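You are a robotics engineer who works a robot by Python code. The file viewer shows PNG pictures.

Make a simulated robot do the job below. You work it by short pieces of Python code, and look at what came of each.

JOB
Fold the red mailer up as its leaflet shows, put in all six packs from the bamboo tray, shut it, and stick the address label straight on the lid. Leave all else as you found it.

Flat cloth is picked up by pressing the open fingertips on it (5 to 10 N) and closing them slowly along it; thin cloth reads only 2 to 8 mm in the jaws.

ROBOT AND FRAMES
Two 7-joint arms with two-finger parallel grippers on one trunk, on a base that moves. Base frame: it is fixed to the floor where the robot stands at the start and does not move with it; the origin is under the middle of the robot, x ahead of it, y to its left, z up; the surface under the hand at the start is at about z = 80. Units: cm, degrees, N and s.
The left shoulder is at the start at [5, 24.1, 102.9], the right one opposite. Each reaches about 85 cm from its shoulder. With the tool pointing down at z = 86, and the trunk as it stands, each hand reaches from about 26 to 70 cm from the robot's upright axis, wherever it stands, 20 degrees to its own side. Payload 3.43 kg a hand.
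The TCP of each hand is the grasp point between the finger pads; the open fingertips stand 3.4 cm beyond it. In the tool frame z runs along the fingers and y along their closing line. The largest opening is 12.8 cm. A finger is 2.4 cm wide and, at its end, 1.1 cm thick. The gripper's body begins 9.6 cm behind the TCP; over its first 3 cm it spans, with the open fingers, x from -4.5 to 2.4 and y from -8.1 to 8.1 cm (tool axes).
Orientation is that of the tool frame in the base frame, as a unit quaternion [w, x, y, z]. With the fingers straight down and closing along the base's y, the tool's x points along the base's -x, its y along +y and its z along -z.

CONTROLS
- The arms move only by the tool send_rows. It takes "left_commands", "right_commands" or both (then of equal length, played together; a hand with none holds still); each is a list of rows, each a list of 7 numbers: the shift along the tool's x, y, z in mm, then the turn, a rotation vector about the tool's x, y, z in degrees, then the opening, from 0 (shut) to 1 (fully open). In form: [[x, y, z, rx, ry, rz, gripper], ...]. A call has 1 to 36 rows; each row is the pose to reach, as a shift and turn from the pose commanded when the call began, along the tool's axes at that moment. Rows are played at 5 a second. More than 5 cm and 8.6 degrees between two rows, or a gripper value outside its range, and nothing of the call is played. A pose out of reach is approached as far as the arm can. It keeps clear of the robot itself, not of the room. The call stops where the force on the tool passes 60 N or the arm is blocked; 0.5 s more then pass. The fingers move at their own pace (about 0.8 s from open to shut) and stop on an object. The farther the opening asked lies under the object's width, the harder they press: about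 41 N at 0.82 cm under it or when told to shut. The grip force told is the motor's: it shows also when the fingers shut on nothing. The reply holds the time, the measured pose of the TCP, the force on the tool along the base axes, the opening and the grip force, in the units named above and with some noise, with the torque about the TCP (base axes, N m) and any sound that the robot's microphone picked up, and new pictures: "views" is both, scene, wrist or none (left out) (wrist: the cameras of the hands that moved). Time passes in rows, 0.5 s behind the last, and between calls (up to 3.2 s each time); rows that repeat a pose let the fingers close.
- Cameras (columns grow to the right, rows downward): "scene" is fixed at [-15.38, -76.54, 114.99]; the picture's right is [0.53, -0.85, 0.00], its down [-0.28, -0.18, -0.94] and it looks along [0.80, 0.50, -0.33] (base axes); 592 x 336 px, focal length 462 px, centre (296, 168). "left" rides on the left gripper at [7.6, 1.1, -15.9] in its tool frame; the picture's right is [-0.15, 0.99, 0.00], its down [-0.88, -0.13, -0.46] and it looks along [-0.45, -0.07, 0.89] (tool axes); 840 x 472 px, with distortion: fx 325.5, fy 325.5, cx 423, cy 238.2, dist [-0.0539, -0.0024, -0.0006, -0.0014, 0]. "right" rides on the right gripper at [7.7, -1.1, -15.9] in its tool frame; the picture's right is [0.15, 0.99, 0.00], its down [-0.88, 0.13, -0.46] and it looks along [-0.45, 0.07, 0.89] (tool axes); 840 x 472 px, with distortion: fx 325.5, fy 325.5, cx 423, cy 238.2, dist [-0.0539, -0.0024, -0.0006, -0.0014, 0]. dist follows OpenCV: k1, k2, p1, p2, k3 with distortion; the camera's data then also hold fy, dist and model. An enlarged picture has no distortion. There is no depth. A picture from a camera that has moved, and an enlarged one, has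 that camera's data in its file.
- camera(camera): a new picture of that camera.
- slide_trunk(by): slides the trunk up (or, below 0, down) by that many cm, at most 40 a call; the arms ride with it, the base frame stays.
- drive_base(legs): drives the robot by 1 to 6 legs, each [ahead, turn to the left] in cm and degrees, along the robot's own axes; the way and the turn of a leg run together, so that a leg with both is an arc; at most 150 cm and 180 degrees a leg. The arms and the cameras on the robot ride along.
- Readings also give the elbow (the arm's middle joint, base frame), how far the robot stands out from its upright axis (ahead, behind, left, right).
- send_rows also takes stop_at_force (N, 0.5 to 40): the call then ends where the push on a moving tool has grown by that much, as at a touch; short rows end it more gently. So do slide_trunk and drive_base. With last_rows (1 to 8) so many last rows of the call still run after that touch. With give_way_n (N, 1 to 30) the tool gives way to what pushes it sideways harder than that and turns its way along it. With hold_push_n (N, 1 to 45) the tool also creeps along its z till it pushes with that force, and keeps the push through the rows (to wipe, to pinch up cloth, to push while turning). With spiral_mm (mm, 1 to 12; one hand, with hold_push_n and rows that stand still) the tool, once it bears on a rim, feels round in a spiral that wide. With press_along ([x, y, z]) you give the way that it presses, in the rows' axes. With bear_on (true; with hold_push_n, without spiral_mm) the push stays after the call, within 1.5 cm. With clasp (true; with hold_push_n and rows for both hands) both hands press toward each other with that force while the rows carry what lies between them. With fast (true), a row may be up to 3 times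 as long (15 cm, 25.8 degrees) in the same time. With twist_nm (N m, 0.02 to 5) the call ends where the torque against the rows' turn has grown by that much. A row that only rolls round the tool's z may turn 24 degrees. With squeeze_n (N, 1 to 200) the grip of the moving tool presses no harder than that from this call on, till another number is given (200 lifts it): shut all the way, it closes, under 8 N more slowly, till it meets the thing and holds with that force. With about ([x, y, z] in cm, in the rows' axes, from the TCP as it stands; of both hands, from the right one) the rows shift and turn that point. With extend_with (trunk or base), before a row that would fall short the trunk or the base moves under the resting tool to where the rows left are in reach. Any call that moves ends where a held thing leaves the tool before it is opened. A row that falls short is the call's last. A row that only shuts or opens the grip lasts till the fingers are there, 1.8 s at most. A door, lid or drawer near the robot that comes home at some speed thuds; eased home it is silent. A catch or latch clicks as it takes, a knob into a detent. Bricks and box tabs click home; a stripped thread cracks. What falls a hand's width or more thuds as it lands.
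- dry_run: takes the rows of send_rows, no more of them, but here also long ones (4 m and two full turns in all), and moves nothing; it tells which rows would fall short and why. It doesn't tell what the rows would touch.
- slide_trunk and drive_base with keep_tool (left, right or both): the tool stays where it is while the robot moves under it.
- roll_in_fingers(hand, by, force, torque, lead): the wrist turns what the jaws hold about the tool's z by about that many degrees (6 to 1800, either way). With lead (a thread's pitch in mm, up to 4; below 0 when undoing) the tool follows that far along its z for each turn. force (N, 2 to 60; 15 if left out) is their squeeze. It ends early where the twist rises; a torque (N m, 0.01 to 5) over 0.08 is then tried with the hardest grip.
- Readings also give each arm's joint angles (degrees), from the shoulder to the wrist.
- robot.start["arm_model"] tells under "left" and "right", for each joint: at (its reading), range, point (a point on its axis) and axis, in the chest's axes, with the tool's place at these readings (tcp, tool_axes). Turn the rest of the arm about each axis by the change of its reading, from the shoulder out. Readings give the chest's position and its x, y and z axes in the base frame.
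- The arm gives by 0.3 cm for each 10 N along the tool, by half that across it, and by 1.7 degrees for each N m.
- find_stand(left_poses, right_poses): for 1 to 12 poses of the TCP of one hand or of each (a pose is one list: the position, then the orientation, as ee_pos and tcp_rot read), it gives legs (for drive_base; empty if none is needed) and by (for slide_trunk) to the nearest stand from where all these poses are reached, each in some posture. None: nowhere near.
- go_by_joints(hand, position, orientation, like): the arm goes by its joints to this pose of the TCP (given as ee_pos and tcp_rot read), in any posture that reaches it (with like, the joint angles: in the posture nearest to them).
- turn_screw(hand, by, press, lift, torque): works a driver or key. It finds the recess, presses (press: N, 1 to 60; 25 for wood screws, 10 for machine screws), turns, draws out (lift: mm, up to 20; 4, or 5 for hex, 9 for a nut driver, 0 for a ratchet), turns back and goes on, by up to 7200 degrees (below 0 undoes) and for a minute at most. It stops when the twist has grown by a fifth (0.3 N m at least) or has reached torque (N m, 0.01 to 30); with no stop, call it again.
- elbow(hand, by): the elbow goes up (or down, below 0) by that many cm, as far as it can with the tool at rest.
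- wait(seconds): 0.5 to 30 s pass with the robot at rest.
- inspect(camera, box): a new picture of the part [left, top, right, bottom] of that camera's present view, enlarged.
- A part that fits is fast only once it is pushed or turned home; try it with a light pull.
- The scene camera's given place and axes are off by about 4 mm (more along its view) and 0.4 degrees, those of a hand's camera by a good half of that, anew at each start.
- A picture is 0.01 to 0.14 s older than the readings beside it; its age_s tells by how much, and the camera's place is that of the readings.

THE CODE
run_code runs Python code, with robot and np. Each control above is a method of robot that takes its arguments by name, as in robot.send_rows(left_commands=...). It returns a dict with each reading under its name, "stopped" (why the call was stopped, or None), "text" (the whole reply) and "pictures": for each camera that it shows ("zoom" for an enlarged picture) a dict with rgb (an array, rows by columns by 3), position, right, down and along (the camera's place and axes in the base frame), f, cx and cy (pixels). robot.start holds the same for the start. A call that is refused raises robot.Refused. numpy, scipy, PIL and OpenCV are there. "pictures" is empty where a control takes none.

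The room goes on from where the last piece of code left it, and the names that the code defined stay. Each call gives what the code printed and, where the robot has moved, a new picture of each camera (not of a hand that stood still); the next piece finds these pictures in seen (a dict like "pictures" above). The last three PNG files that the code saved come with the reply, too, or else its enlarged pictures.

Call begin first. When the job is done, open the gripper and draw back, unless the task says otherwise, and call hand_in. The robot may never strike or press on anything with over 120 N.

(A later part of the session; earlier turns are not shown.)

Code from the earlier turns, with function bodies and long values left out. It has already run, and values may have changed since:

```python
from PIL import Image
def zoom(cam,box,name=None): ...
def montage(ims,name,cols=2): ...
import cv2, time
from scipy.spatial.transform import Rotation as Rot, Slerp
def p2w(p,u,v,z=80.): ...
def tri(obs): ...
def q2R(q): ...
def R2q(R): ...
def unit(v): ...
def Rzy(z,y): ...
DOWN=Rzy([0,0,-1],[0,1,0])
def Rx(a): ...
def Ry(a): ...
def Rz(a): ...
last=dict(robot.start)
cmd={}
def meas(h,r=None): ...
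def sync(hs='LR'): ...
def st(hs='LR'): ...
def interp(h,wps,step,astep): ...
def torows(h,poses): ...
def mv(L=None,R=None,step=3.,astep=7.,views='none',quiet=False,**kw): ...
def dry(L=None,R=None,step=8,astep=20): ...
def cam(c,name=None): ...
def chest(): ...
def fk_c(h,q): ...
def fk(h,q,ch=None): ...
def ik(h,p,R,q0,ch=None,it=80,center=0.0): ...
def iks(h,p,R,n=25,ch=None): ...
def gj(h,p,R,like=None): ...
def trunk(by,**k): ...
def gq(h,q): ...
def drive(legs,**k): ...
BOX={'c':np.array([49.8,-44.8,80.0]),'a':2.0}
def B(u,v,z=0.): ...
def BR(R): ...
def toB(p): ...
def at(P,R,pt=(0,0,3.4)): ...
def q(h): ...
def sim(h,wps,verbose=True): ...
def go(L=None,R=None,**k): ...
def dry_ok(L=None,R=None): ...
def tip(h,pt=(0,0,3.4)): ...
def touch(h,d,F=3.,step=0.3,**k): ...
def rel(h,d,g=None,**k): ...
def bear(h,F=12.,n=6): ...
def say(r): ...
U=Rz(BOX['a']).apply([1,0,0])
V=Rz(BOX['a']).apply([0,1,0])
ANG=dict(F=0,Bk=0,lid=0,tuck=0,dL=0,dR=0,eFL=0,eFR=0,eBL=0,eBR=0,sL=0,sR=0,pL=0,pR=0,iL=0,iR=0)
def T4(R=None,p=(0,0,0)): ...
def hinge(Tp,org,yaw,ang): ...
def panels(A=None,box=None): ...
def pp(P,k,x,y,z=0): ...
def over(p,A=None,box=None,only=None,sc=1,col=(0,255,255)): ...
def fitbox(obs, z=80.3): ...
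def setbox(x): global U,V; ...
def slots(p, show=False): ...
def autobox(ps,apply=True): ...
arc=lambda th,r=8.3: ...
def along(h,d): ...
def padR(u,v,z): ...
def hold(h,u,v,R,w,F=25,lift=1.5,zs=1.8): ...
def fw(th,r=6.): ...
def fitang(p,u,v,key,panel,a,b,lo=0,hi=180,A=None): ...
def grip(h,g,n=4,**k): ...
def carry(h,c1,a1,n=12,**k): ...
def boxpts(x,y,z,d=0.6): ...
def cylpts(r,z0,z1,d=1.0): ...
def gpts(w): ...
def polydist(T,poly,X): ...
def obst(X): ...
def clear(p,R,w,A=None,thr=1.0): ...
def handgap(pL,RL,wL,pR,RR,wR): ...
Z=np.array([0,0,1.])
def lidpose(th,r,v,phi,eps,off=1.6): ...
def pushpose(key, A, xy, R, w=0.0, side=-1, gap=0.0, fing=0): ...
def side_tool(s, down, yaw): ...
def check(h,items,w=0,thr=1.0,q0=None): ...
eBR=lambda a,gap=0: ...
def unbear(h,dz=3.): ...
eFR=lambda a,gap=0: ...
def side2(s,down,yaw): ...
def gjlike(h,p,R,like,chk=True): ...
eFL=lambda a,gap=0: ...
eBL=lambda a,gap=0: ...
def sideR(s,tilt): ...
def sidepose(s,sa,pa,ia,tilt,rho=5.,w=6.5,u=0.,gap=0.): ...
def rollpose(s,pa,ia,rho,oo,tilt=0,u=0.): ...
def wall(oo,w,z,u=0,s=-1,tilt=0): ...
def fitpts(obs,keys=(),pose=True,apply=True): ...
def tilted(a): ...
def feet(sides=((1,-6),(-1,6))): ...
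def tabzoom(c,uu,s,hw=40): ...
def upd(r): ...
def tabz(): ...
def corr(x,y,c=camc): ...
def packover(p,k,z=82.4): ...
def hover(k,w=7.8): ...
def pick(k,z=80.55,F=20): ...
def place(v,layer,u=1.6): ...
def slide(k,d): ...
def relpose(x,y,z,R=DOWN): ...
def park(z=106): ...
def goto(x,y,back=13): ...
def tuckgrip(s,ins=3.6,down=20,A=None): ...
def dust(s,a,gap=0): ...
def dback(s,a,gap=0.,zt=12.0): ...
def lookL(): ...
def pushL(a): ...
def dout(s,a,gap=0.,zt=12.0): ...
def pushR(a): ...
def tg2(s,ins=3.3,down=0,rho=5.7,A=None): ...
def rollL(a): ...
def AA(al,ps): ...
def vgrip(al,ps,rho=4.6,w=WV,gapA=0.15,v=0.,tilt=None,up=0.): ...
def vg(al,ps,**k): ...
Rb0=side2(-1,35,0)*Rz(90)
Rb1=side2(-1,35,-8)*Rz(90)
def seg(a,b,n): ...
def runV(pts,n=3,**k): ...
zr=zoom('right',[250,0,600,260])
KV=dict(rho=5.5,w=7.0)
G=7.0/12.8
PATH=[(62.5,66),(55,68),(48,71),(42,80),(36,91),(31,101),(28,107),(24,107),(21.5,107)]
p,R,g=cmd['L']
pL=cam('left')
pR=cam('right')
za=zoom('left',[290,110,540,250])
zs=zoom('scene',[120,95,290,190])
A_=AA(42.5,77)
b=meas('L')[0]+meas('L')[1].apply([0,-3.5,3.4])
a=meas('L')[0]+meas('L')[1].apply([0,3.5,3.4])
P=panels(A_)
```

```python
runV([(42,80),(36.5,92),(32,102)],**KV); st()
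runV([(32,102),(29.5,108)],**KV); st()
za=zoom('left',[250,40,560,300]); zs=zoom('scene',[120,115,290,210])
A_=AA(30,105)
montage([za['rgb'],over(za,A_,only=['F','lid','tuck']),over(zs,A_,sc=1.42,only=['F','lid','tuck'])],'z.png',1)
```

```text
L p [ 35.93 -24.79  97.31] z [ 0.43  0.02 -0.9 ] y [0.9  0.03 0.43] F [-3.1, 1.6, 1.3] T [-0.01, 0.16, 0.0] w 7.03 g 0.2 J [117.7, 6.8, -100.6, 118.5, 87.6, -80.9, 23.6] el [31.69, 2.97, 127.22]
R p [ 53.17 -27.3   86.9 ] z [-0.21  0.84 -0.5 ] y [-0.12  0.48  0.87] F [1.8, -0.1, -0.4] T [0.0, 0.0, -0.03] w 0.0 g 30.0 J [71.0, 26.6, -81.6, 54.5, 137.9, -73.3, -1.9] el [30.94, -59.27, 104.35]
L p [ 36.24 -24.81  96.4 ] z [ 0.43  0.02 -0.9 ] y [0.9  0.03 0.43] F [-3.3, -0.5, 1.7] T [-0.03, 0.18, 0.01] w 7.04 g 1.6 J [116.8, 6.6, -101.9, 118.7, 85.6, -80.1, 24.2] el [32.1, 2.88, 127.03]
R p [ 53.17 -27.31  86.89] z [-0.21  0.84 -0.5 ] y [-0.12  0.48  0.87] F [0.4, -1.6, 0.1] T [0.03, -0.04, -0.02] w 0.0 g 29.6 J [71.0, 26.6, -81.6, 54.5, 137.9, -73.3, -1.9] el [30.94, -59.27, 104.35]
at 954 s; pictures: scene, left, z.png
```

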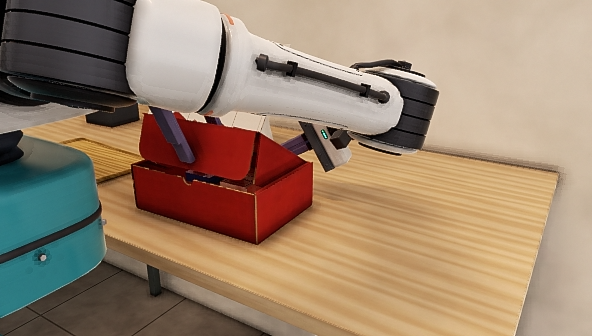

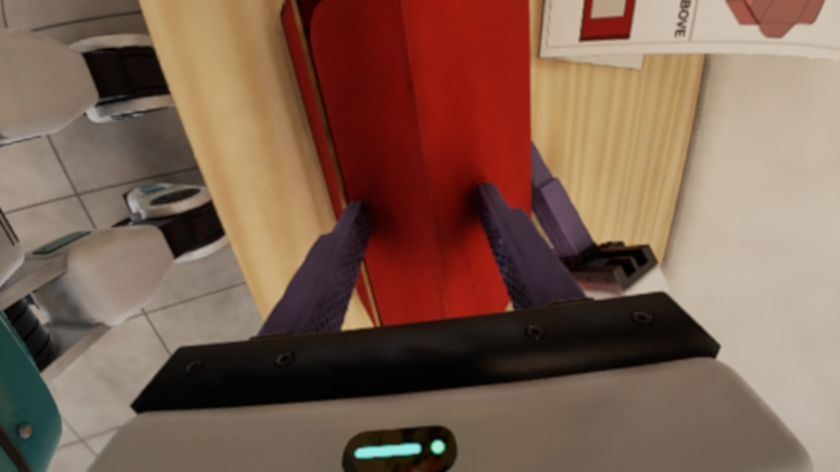

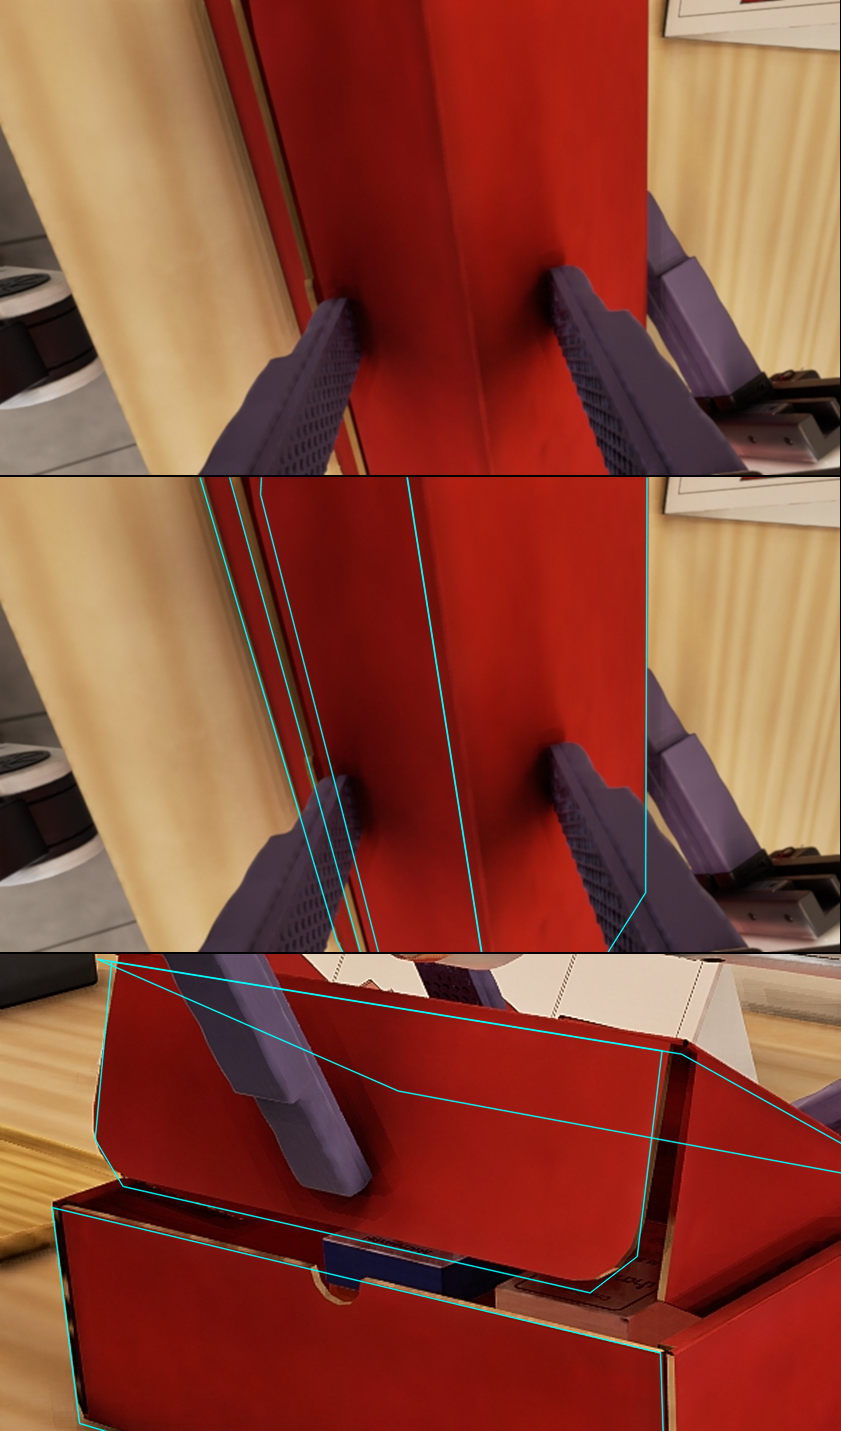

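```python
setbox([BOX['c'][0]+0.2,BOX['c'][1],BOX['a']])
runV([(29.5,108),(28,111.5)],**KV); st()
za=zoom('left',[250,40,420,220]); zs=zoom('scene',[120,115,290,210])
A_=AA(28.7,108)
montage([za['rgb'],over(za,A_,only=['F','lid','tuck']),cv2.resize(zs['rgb'],None,fx=1.42,fy=1.42,interpolation=cv2.INTER_CUBIC)],'z.png',1)
print(toB(za['position']),toB(zs['position']))
```

```text
L p [ 36.74 -24.75  95.85] z [ 0.44  0.02 -0.9 ] y [0.9  0.03 0.44] F [-3.7, 0.2, 2.5] T [0.01, 0.15, 0.01] w 7.04 g 1.1 J [116.1, 6.6, -102.7, 118.1, 84.7, -79.7, 23.9] el [32.19, 2.75, 126.69]
R p [ 53.17 -27.31  86.89] z [-0.21  0.84 -0.5 ] y [-0.12  0.48  0.87] F [0.6, -0.5, 0.3] T [0.0, -0.01, -0.04] w 0.0 g 29.6 J [71.0, 26.6, -81.6, 54.5, 137.9, -73.3, -1.9] el [30.94, -59.27, 104.35]
[-11.65   7.46  30.73] [-59.73 -49.82  34.99]
at 955 s; pictures: scene, left, z.png
```

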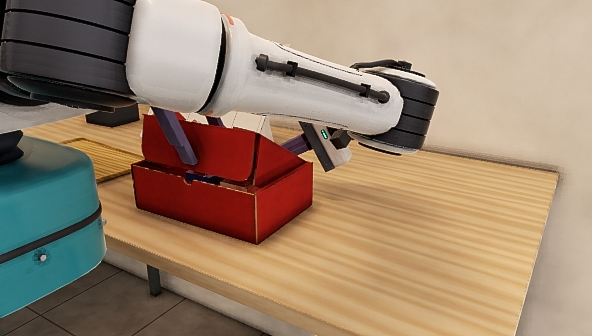

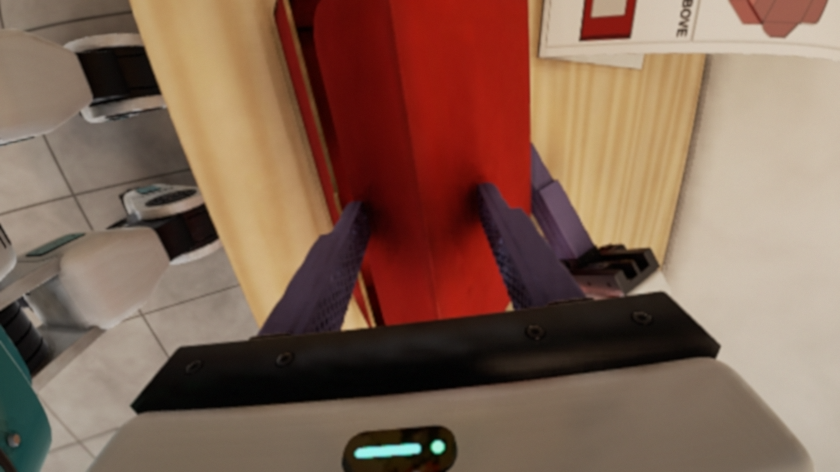

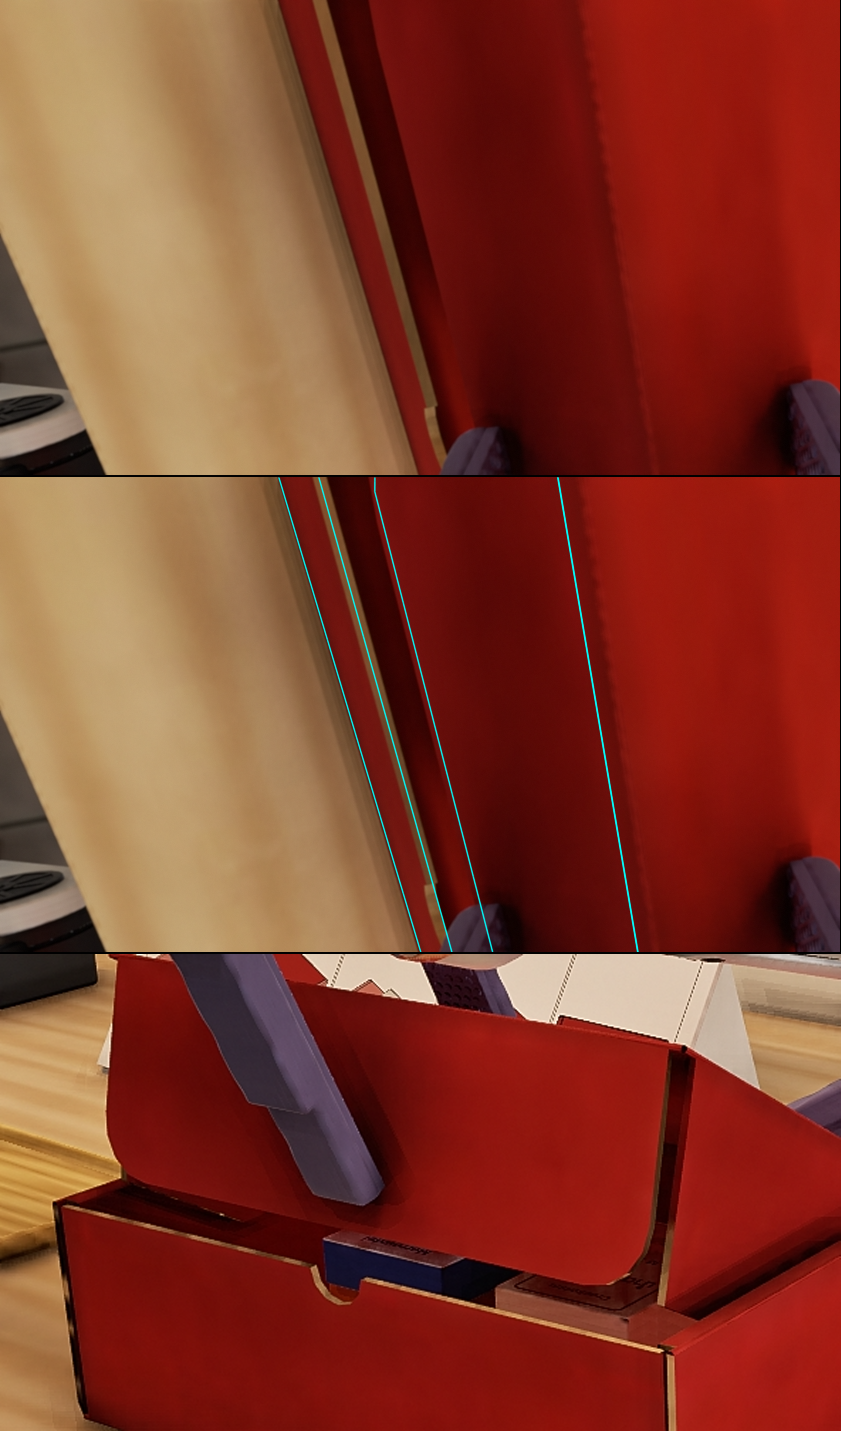

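```python
runV([(28,111.5),(25,111),(21.5,110)],**KV); st()
za=zoom('left',[250,40,560,300]); zs=zoom('scene',[120,115,290,210])
A_=AA(23,107)
montage([over(za,A_,only=['F','lid','tuck']),cv2.resize(zs['rgb'],None,fx=1.42,fy=1.42,interpolation=cv2.INTER_CUBIC),over(zs,A_,sc=1.42,only=['F','lid','tuck'])],'z.png',1)
b=meas('L')[0]+meas('L')[1].apply([0,-3.5,3.4]); a=meas('L')[0]+meas('L')[1].apply([0,3.5,3.4]); print(toB(b),toB(a),vgrip.t)
```

```text
L p [ 35.81 -24.74  94.34] z [ 0.55  0.02 -0.83] y [0.83 0.03 0.55] F [-0.7, 1.4, 1.9] T [0.02, 0.04, 0.03] w 7.03 g 1.3 J [117.1, 1.8, -106.6, 123.3, 76.0, -80.8, 35.2] el [31.78, 0.19, 126.82]
R p [ 53.17 -27.31  86.91] z [-0.21  0.84 -0.5 ] y [-0.12  0.48  0.87] F [2.0, 0.7, -0.2] T [0.03, -0.03, -0.06] w 0.0 g 29.0 J [71.0, 26.6, -81.6, 54.4, 137.9, -73.3, -1.9] el [30.92, -59.31, 104.14]
[-7.72  0.08  9.57] [-1.88  0.07 13.43] 33.5
at 957 s; pictures: scene, left, z.png
```

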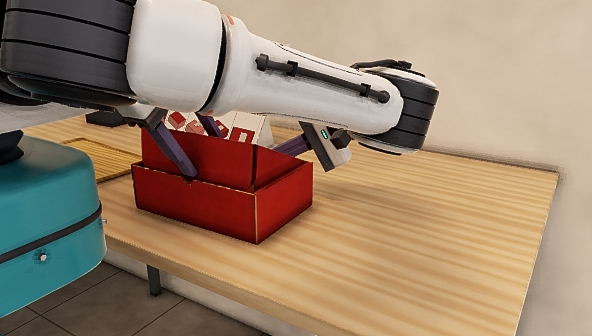

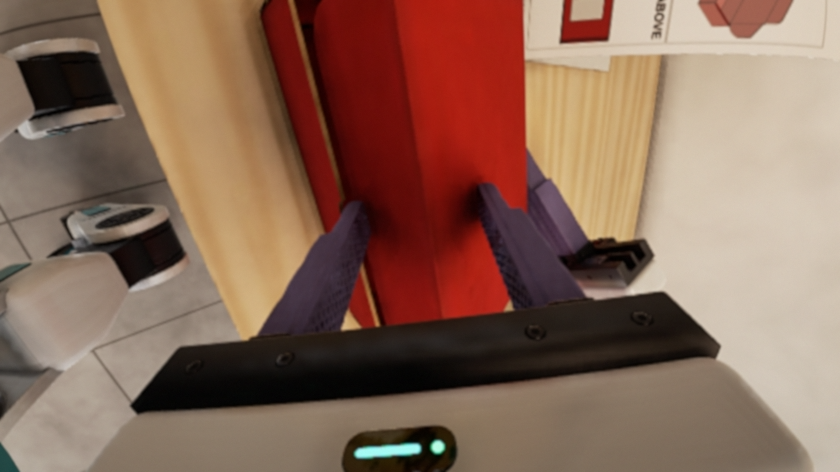

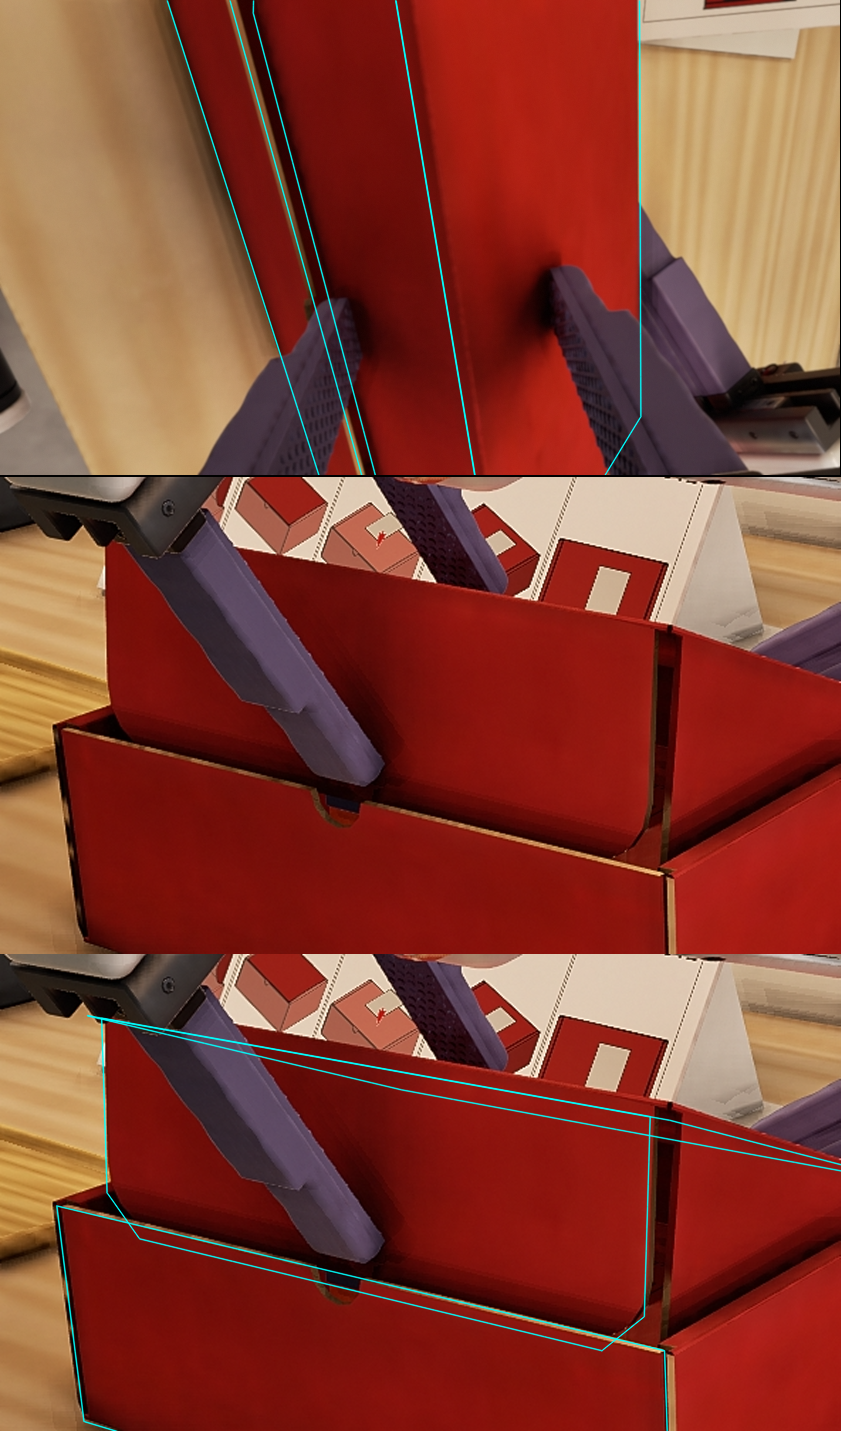

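```python
vg(21.5,110,**KV); A0=vgrip.a.copy()
HP=pp(panels(),'lid',0,0,0)
def apose(al,t,w=7.0):
    a=HP+Rot.from_rotvec(-V*np.radians(21.5-al)).apply(A0-HP)
    d=-Z*np.cos(np.radians(t))+U*np.sin(np.radians(t)); e=U*np.cos(np.radians(t))+Z*np.sin(np.radians(t))
    R=Rzy(d,e); apose.a=a; apose.b=a-e*w
    return at(a-e*w/2,R),R,w/12.8
print(apose(21.5,33.5)[0],cmd['L'][0],(apose(21.5,33.5)[1].inv()*cmd['L'][1]).magnitude())
S=[(21.5,33.5),(18.5,28.5),(16,21),(12,10),(6,0),(0,-8)]
for x in S: apose(*x); print(x,toB(apose.a),toB(apose.b))
def runA(S,n=3,**k):
    W=[]
    for a,b in zip(S[:-1],S[1:]): W+=[apose(*x) for x in seg(a,b,n)]
    return mv(L=W,step=0.5,astep=2.5,quiet=True,**k)
runA(S[:4],stop_at_force=12); st()
za=zoom('left',[250,40,560,300]); zs=zoom('scene',[120,125,320,240])
montage([za['rgb'],cv2.resize(zs['rgb'],None,fx=1.42,fy=1.42,interpolation=cv2.INTER_CUBIC)],'z.png',1)
```

```text
[ 35.94 -24.8   94.07] [ 35.94 -24.8   94.07] 1.2412670766236366e-16
(21.5, 33.5) [-1.75 -0.   13.17] [-7.59 -0.    9.3 ]
(18.5, 28.5) [-1.98 -0.   12.62] [-8.13 -0.    9.28]
(16, 21) [-2.14 -0.   12.16] [-8.68 -0.    9.65]
(12, 10) [-2.37 -0.   11.4 ] [-9.26 -0.   10.18]
(6, 0) [-2.6  -0.   10.24] [-9.6  -0.   10.24]
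(0, -8) [-2.71 -0.    9.06] [-9.64  0.   10.04]
L p [ 36.   -24.76  94.29] z [ 0.17  0.01 -0.99] y [0.99 0.04 0.17] F [1.3, 0.7, 2.2] T [-0.01, -0.06, 0.01] w 7.03 g 0.1 J [109.9, 9.7, -100.4, 109.4, 96.8, -79.1, 10.3] el [33.24, 4.28, 123.39]
R p [ 53.18 -27.3   86.87] z [-0.21  0.84 -0.5 ] y [-0.12  0.48  0.87] F [1.4, -0.1, 0.2] T [0.0, 0.0, -0.02] w 0.0 g 29.9 J [71.0, 26.6, -81.6, 54.4, 137.9, -73.3, -1.9] el [30.92, -59.31, 104.14]
at 960 s; pictures: scene, left, z.png
```

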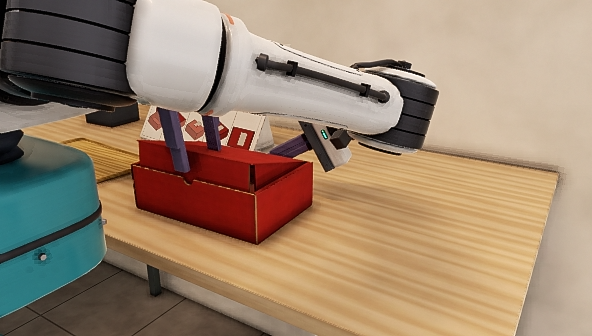

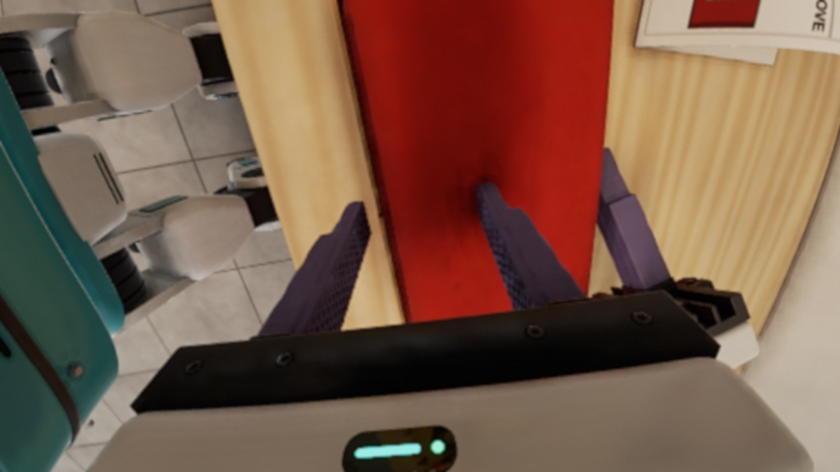

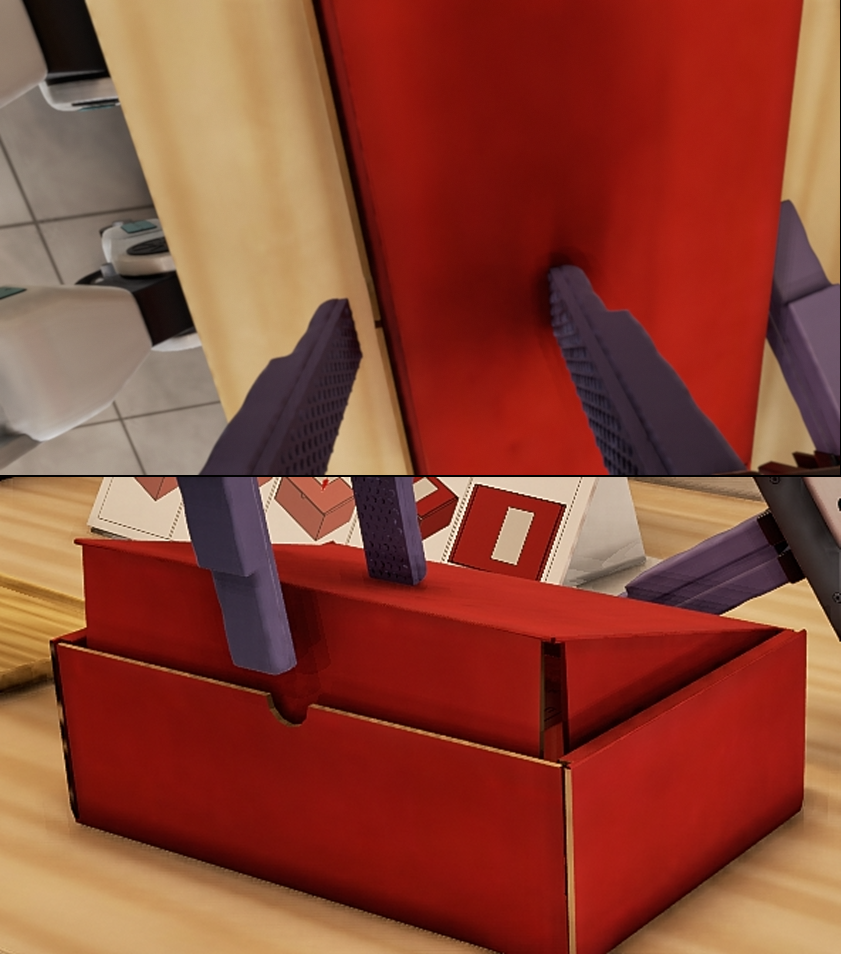

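```python
runA(S[3:],stop_at_force=12); st()
zs0=zoom('scene',[120,125,320,240])
r=touch('L',[0,0,-1.2],F=7,step=0.15); st(); print(toB(meas('L')[0]+meas('L')[1].apply([0,3.5,3.4])))
za=zoom('left',[250,40,660,300]); zs=zoom('scene',[120,125,320,240])
montage([cv2.resize(zs0['rgb'],None,fx=1.42,fy=1.42,interpolation=cv2.INTER_CUBIC),za['rgb'],cv2.resize(zs['rgb'],None,fx=1.42,fy=1.42,interpolation=cv2.INTER_CUBIC)],'z.png',1)
```

```text
L p [ 36.81 -24.66  93.05] z [-0.14 -0.   -0.99] y [ 0.99  0.04 -0.14] F [0.1, -0.2, 2.3] T [-0.02, -0.05, -0.03] w 6.97 g 0.2 J [102.5, 10.1, -98.6, 94.4, 109.9, -83.9, -6.1] el [34.21, 4.67, 119.73]
R p [ 53.18 -27.31  86.87] z [-0.21  0.84 -0.5 ] y [-0.12  0.48  0.87] F [0.5, 0.1, -0.9] T [-0.04, 0.0, 0.01] w 0.0 g 29.3 J [71.0, 26.6, -81.6, 54.4, 137.9, -73.3, -2.0] el [30.92, -59.31, 104.14]
STOPPED stopped in row 8 (left hand): the force on the tool changed by as much as was asked; the commanded pose now lies on the row's line, as far along as the tool got
L p [ 36.65 -24.63  92.31] z [-0.13  0.   -0.99] y [ 0.99  0.04 -0.13] F [-0.5, -0.2, 1.9] T [0.0, -0.08, 0.01] w 6.97 g 0.1 J [101.8, 10.1, -99.1, 95.2, 108.5, -83.0, -5.4] el [34.4, 4.73, 119.34]
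R p [ 53.17 -27.3   86.87] z [-0.21  0.84 -0.5 ] y [-0.12  0.48  0.87] F [1.5, 0.5, -0.6] T [0.02, 0.0, -0.02] w 0.0 g 29.9 J [71.0, 26.6, -81.6, 54.4, 137.9, -73.3, -2.0] el [30.92, -59.31, 104.14]
[-2.8   0.17  8.48]
at 965 s; pictures: scene, left, z.png
```

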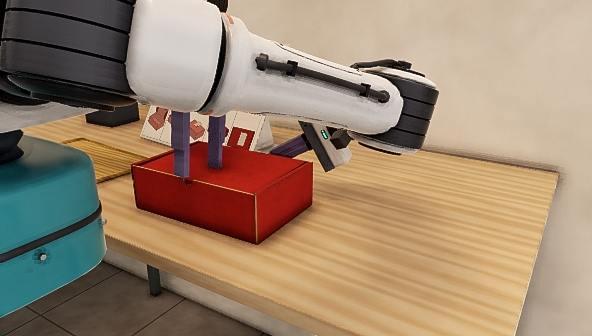

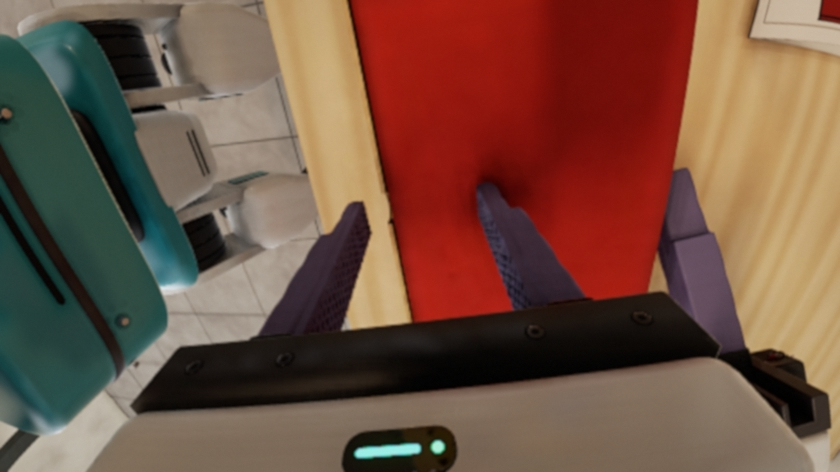

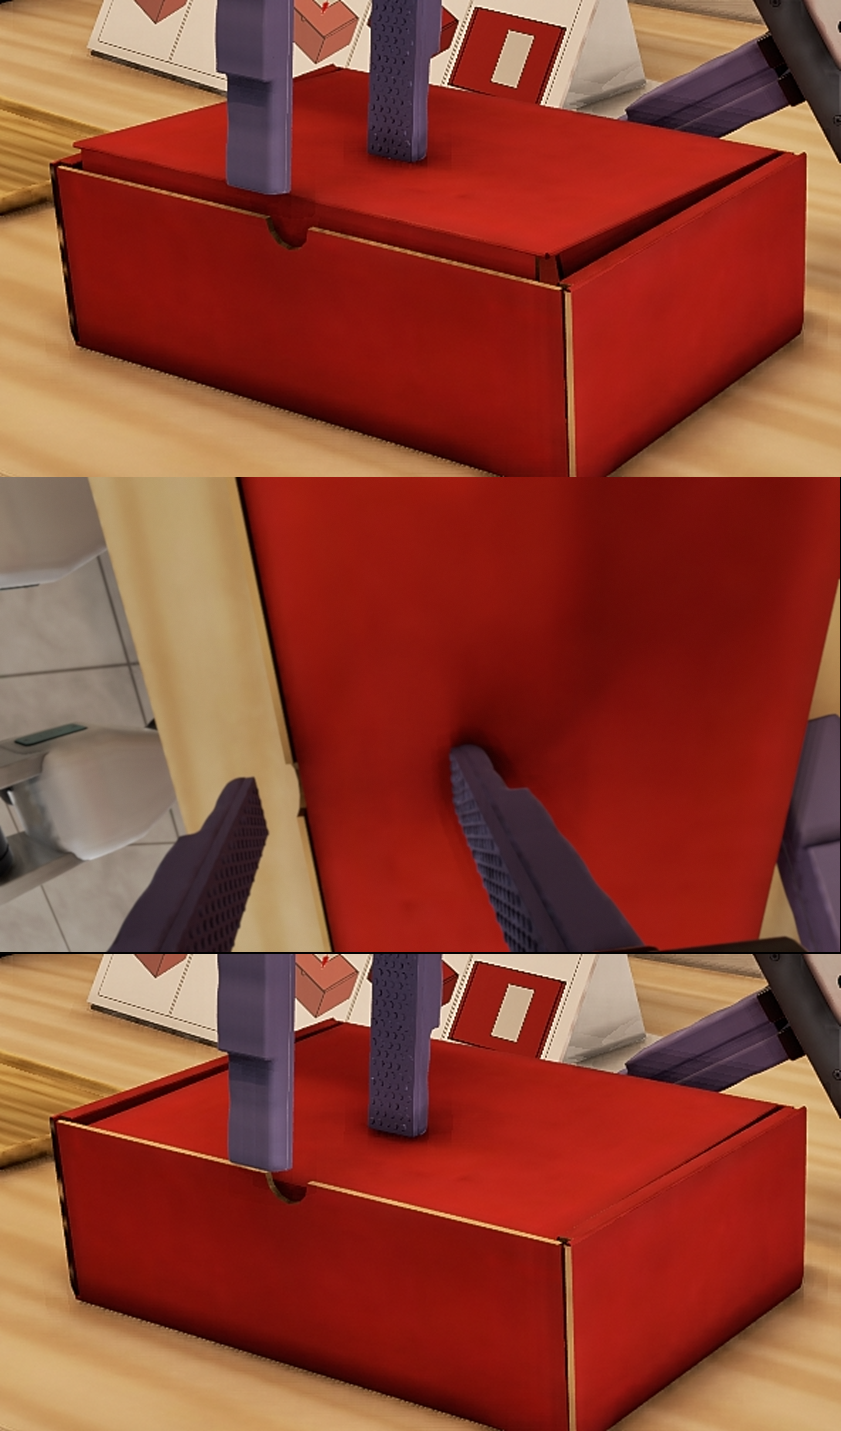

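```python
robot.wait(seconds=3)
p,R,g=cmd['L']
mv(L=[(p+Z*1.5,R,g)],step=0.15,quiet=True)
mv(L=[(p+Z*12,R,g)],step=2,quiet=True)
zs0=zoom('scene',[120,125,320,240])
p,R,g=cmd['R']
go(R=[(p+U*1.5,R,0),(at(B(13,-8,10),Rb1),Rb1,0),(at(B(12,-21,18),Rb0),Rb0,0),(np.array([38,-56,112.]),DOWN,0)])
robot.wait(seconds=10)
zs=zoom('scene',[120,125,320,240]); pL=cam('left')
montage([cv2.resize(zs0['rgb'],None,fx=1.42,fy=1.42,interpolation=cv2.INTER_CUBIC),cv2.resize(zs['rgb'],None,fx=1.42,fy=1.42,interpolation=cv2.INTER_CUBIC),pL['rgb']],'z.png',1)
```

```text
at 987 s; pictures: scene, right, left, z.png
```

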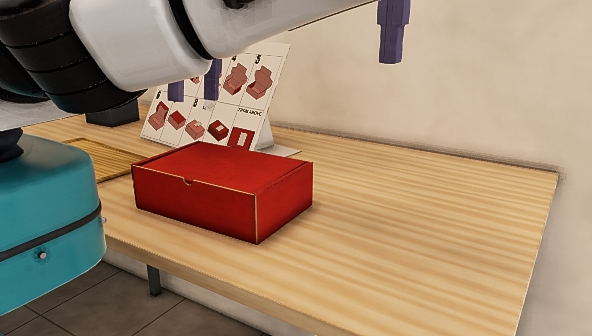

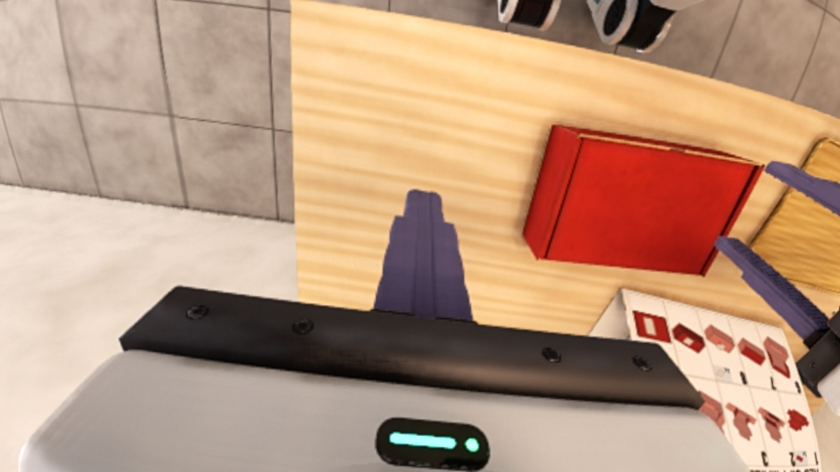

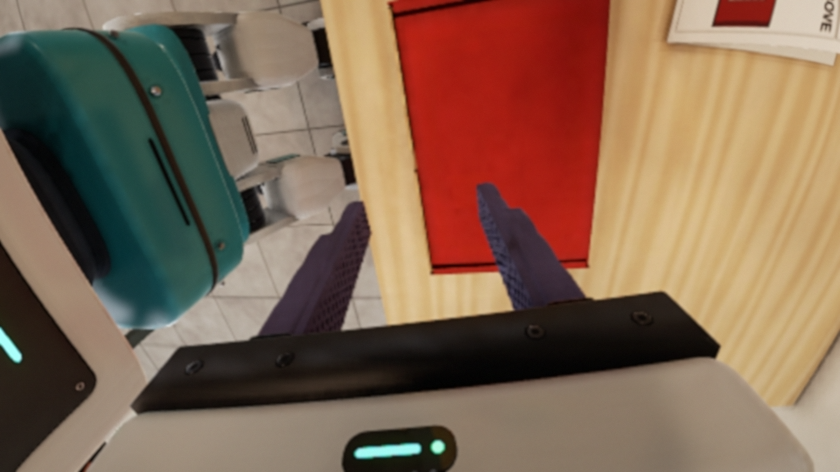

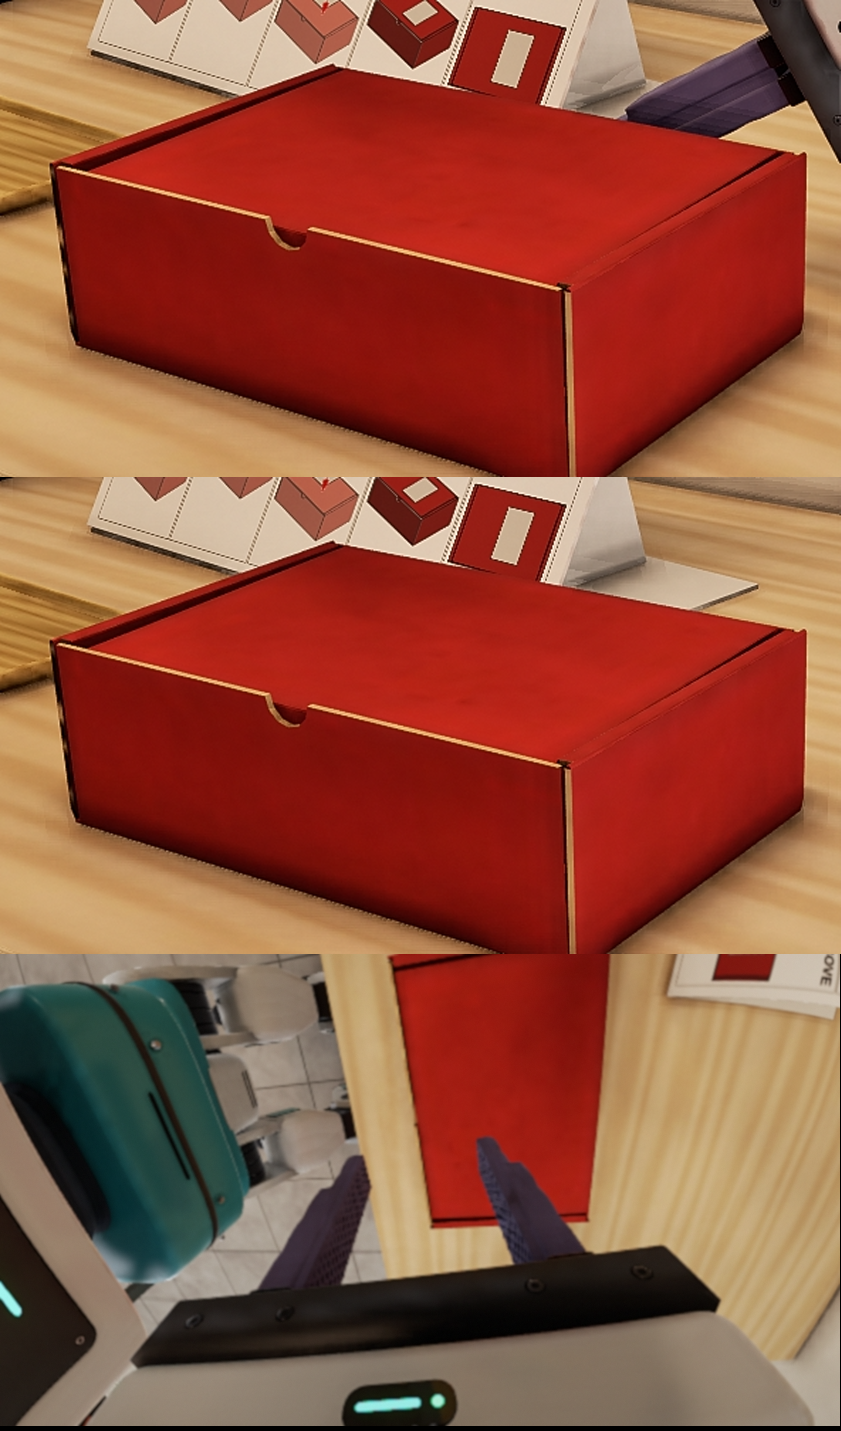

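```python
ANG.update(AA(-1.8,91)); ANG['dL']=ANG['dR']=93
Rl=Ry(-35)*DOWN
print(Rl.apply([0,0,1]))
pl_=np.array([50,-4,104.])
path=[(np.array([40,-14,106.]),DOWN,0.8),(pl_,Rl,0.8)]
sim('L',path); print(clear(pl_,Rl,10,None,3)); go(L=path)
pL=cam('left'); Image.fromarray(pL['rgb'][::-1,::-1]).save('l.png')
```

```text
[ 0.57  0.   -0.82]
sim L [112.  50. -96. 120.  75. -81.  72.] minmargin 21 err 0.0 elbow [ 24.27  23.41 121.41] wrist [ 36.46  -4.   123.33]
at 991 s; pictures: scene, left, l.png
```

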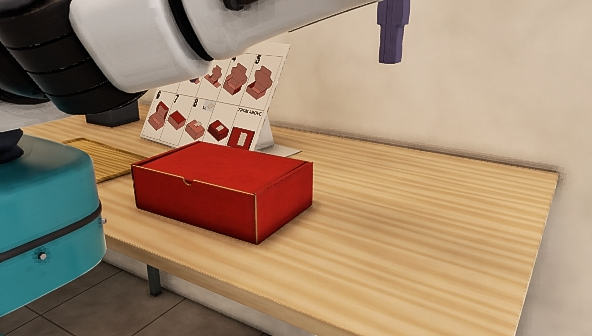

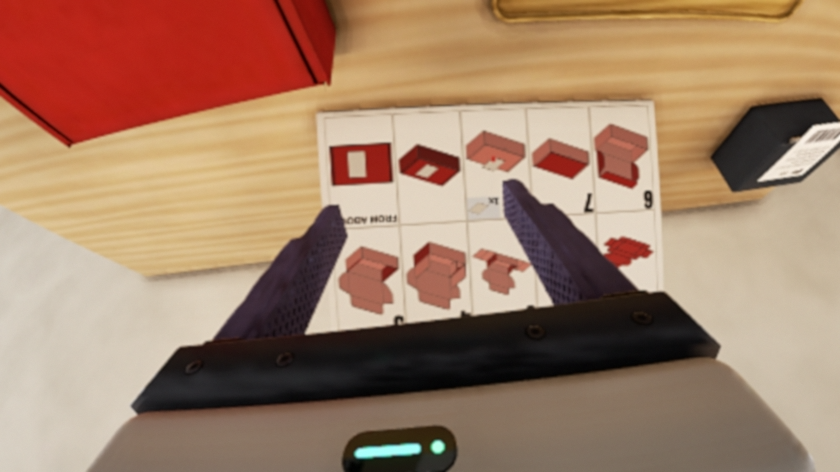

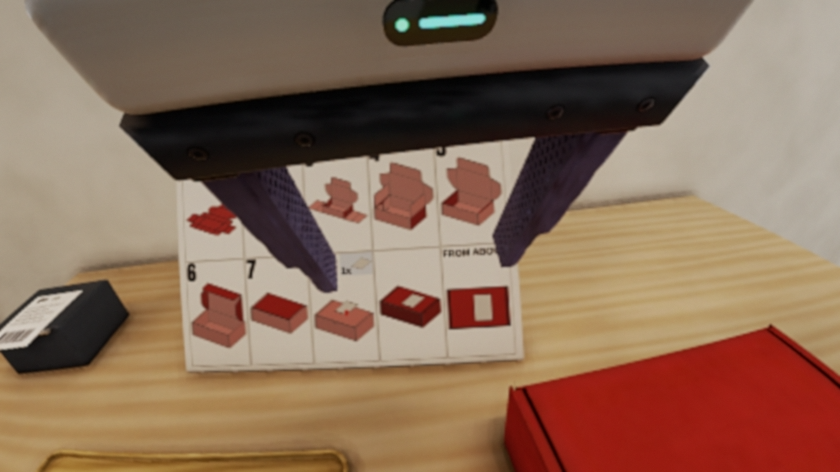

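```python
z1=zoom('left',[320,125,405,205]); z2=zoom('left',[390,115,540,225]); z3=zoom('left',[700,85,840,200])
for z_,n in ((z1,'a.png'),(z2,'b.png'),(z3,'c.png')):
    Image.fromarray(cv2.resize(z_['rgb'][::-1,::-1],None,fx=1.5,fy=1.5,interpolation=cv2.INTER_CUBIC)).save(n)
zleaf=z1; zdisp1=z3
```

```text
at 991 s; pictures: a.png, b.png, c.png
```

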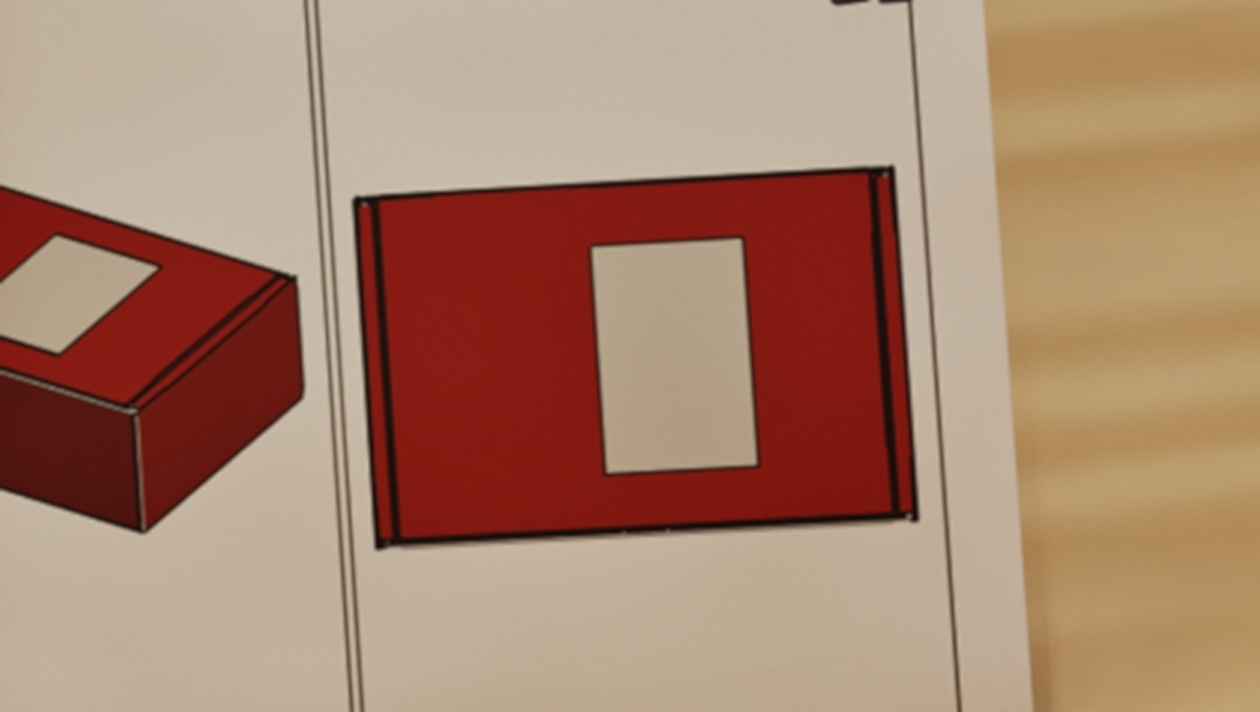

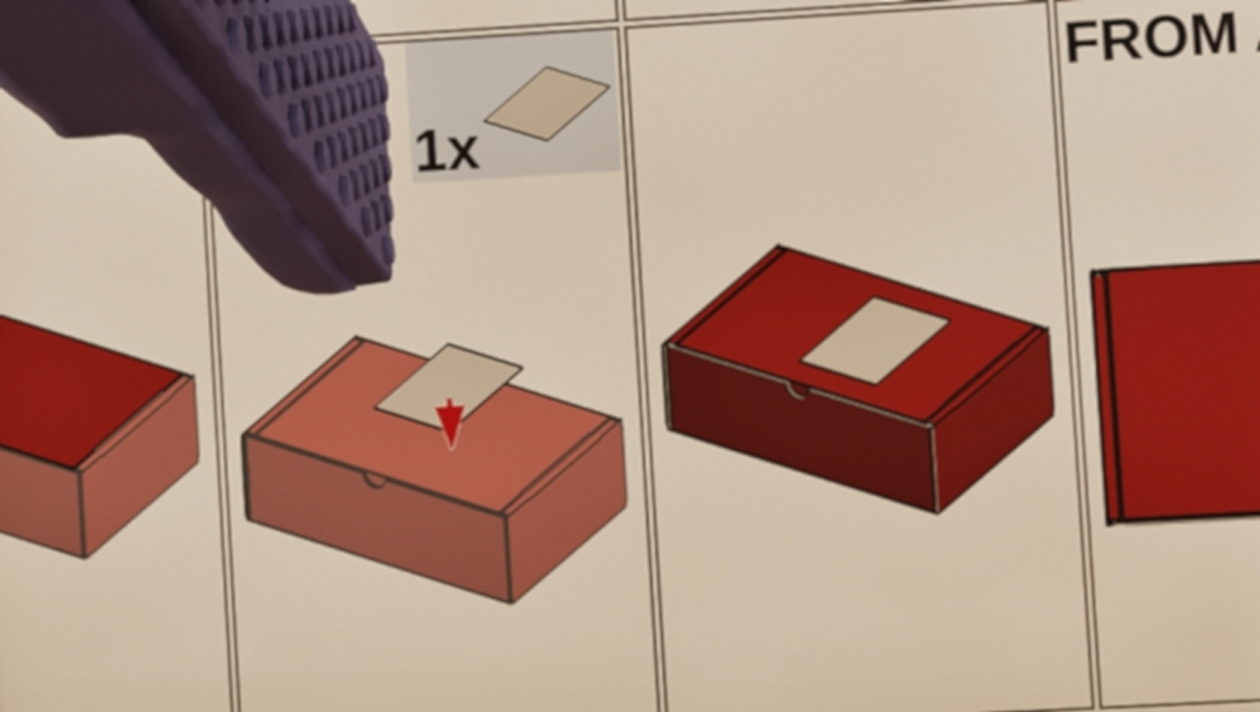

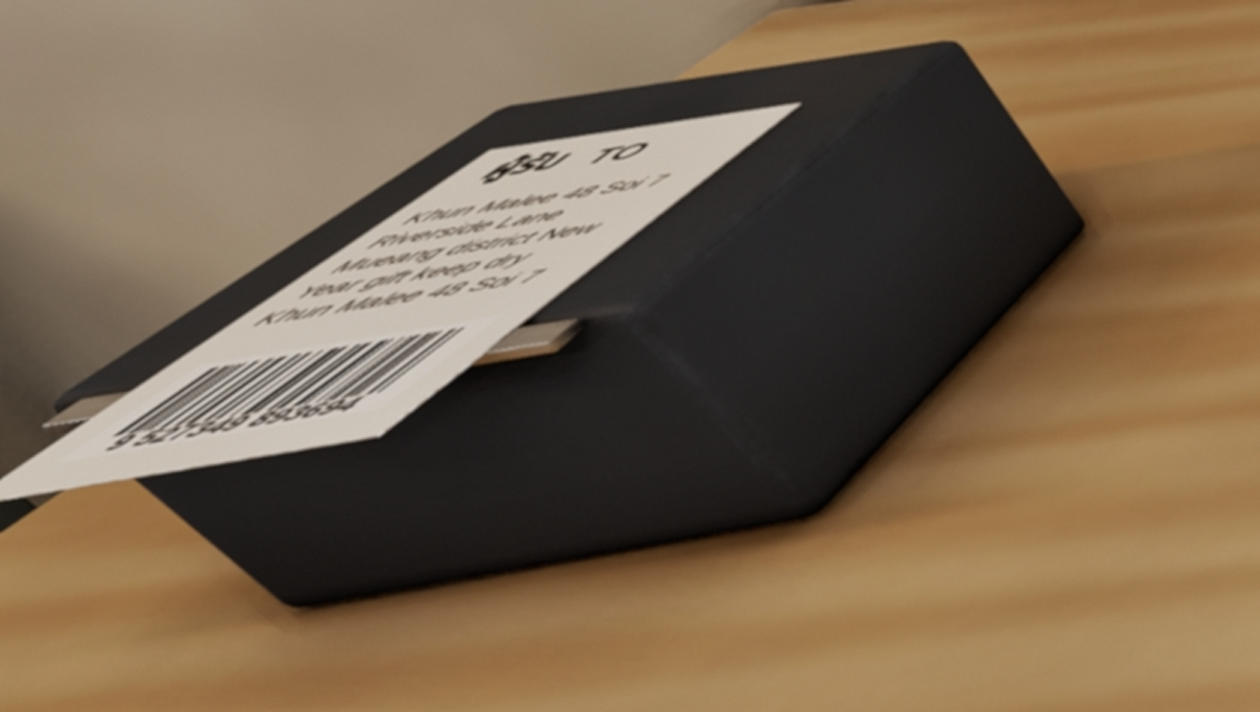

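```python
H=cv2.getPerspectiveTransform(np.float32([[355,198],[893,166],[917,520],[377,548]]),np.float32([[8.95,13.65],[8.95,-13.65],[-8.95,-13.65],[-8.95,13.65]]))
Lc=cv2.perspectiveTransform(np.float32([[[591,246],[743,237],[759,466],[607,475]]]),H)[0]; print(Lc,Lc.mean(0))
print(last['robot x, y, heading'],last['stands out'])
go(L=[(relpose(36,22,110),DOWN,0.8)],R=[(relpose(36,-24,110),DOWN,0.8)]); st(); print(last['stands out'])
```

```text
[[ 5.8   1.8 ]
 [ 5.8  -5.89]
 [-5.81 -5.93]
 [-5.86  1.74]] [-0.02 -2.07]
[-1.08, -23.16, 0.2] [54.1, 28.0, 52.0, 57.0]
Traceback (most recent call last):
  File "code166", line 4, in <module>
    go(L=[(relpose(36,22,110),DOWN,0.8)],R=[(relpose(36,-24,110),DOWN,0.8)]); st(); print(last['stands out'])
    ~~^^^^^^^^^^^^^^^^^^^^^^^^^^^^^^^^^^^^^^^^^^^^^^^^^^^^^^^^^^^^^^^^^^^^^^
  File "code18", line 3, in go
    r=dry_ok(L,R)
  File "code18", line 10, in dry_ok
    if L is not None: P['L']=interp('L',L,step,astep)
                             ~~~~~~^^^^^^^^^^^^^^^^^^
  File "code4", line 32, in interp
    p1=p0 if w[0] is None else np.asarray(w[0],float); R1=R0 if len(w)<2 or w[1] is None else w[1]; g1=g0 if len(w)<3 or w[2] is None else w[2]
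                               ~~~~~~~~~~^^^^^^^^^^^^
ValueError: setting an array element with a sequence. The requested array has an inhomogeneous shape after 1 dimensions. The detected shape was (2,) + inhomogeneous part.
at 991 s; pictures: none, as the robot has not moved
```

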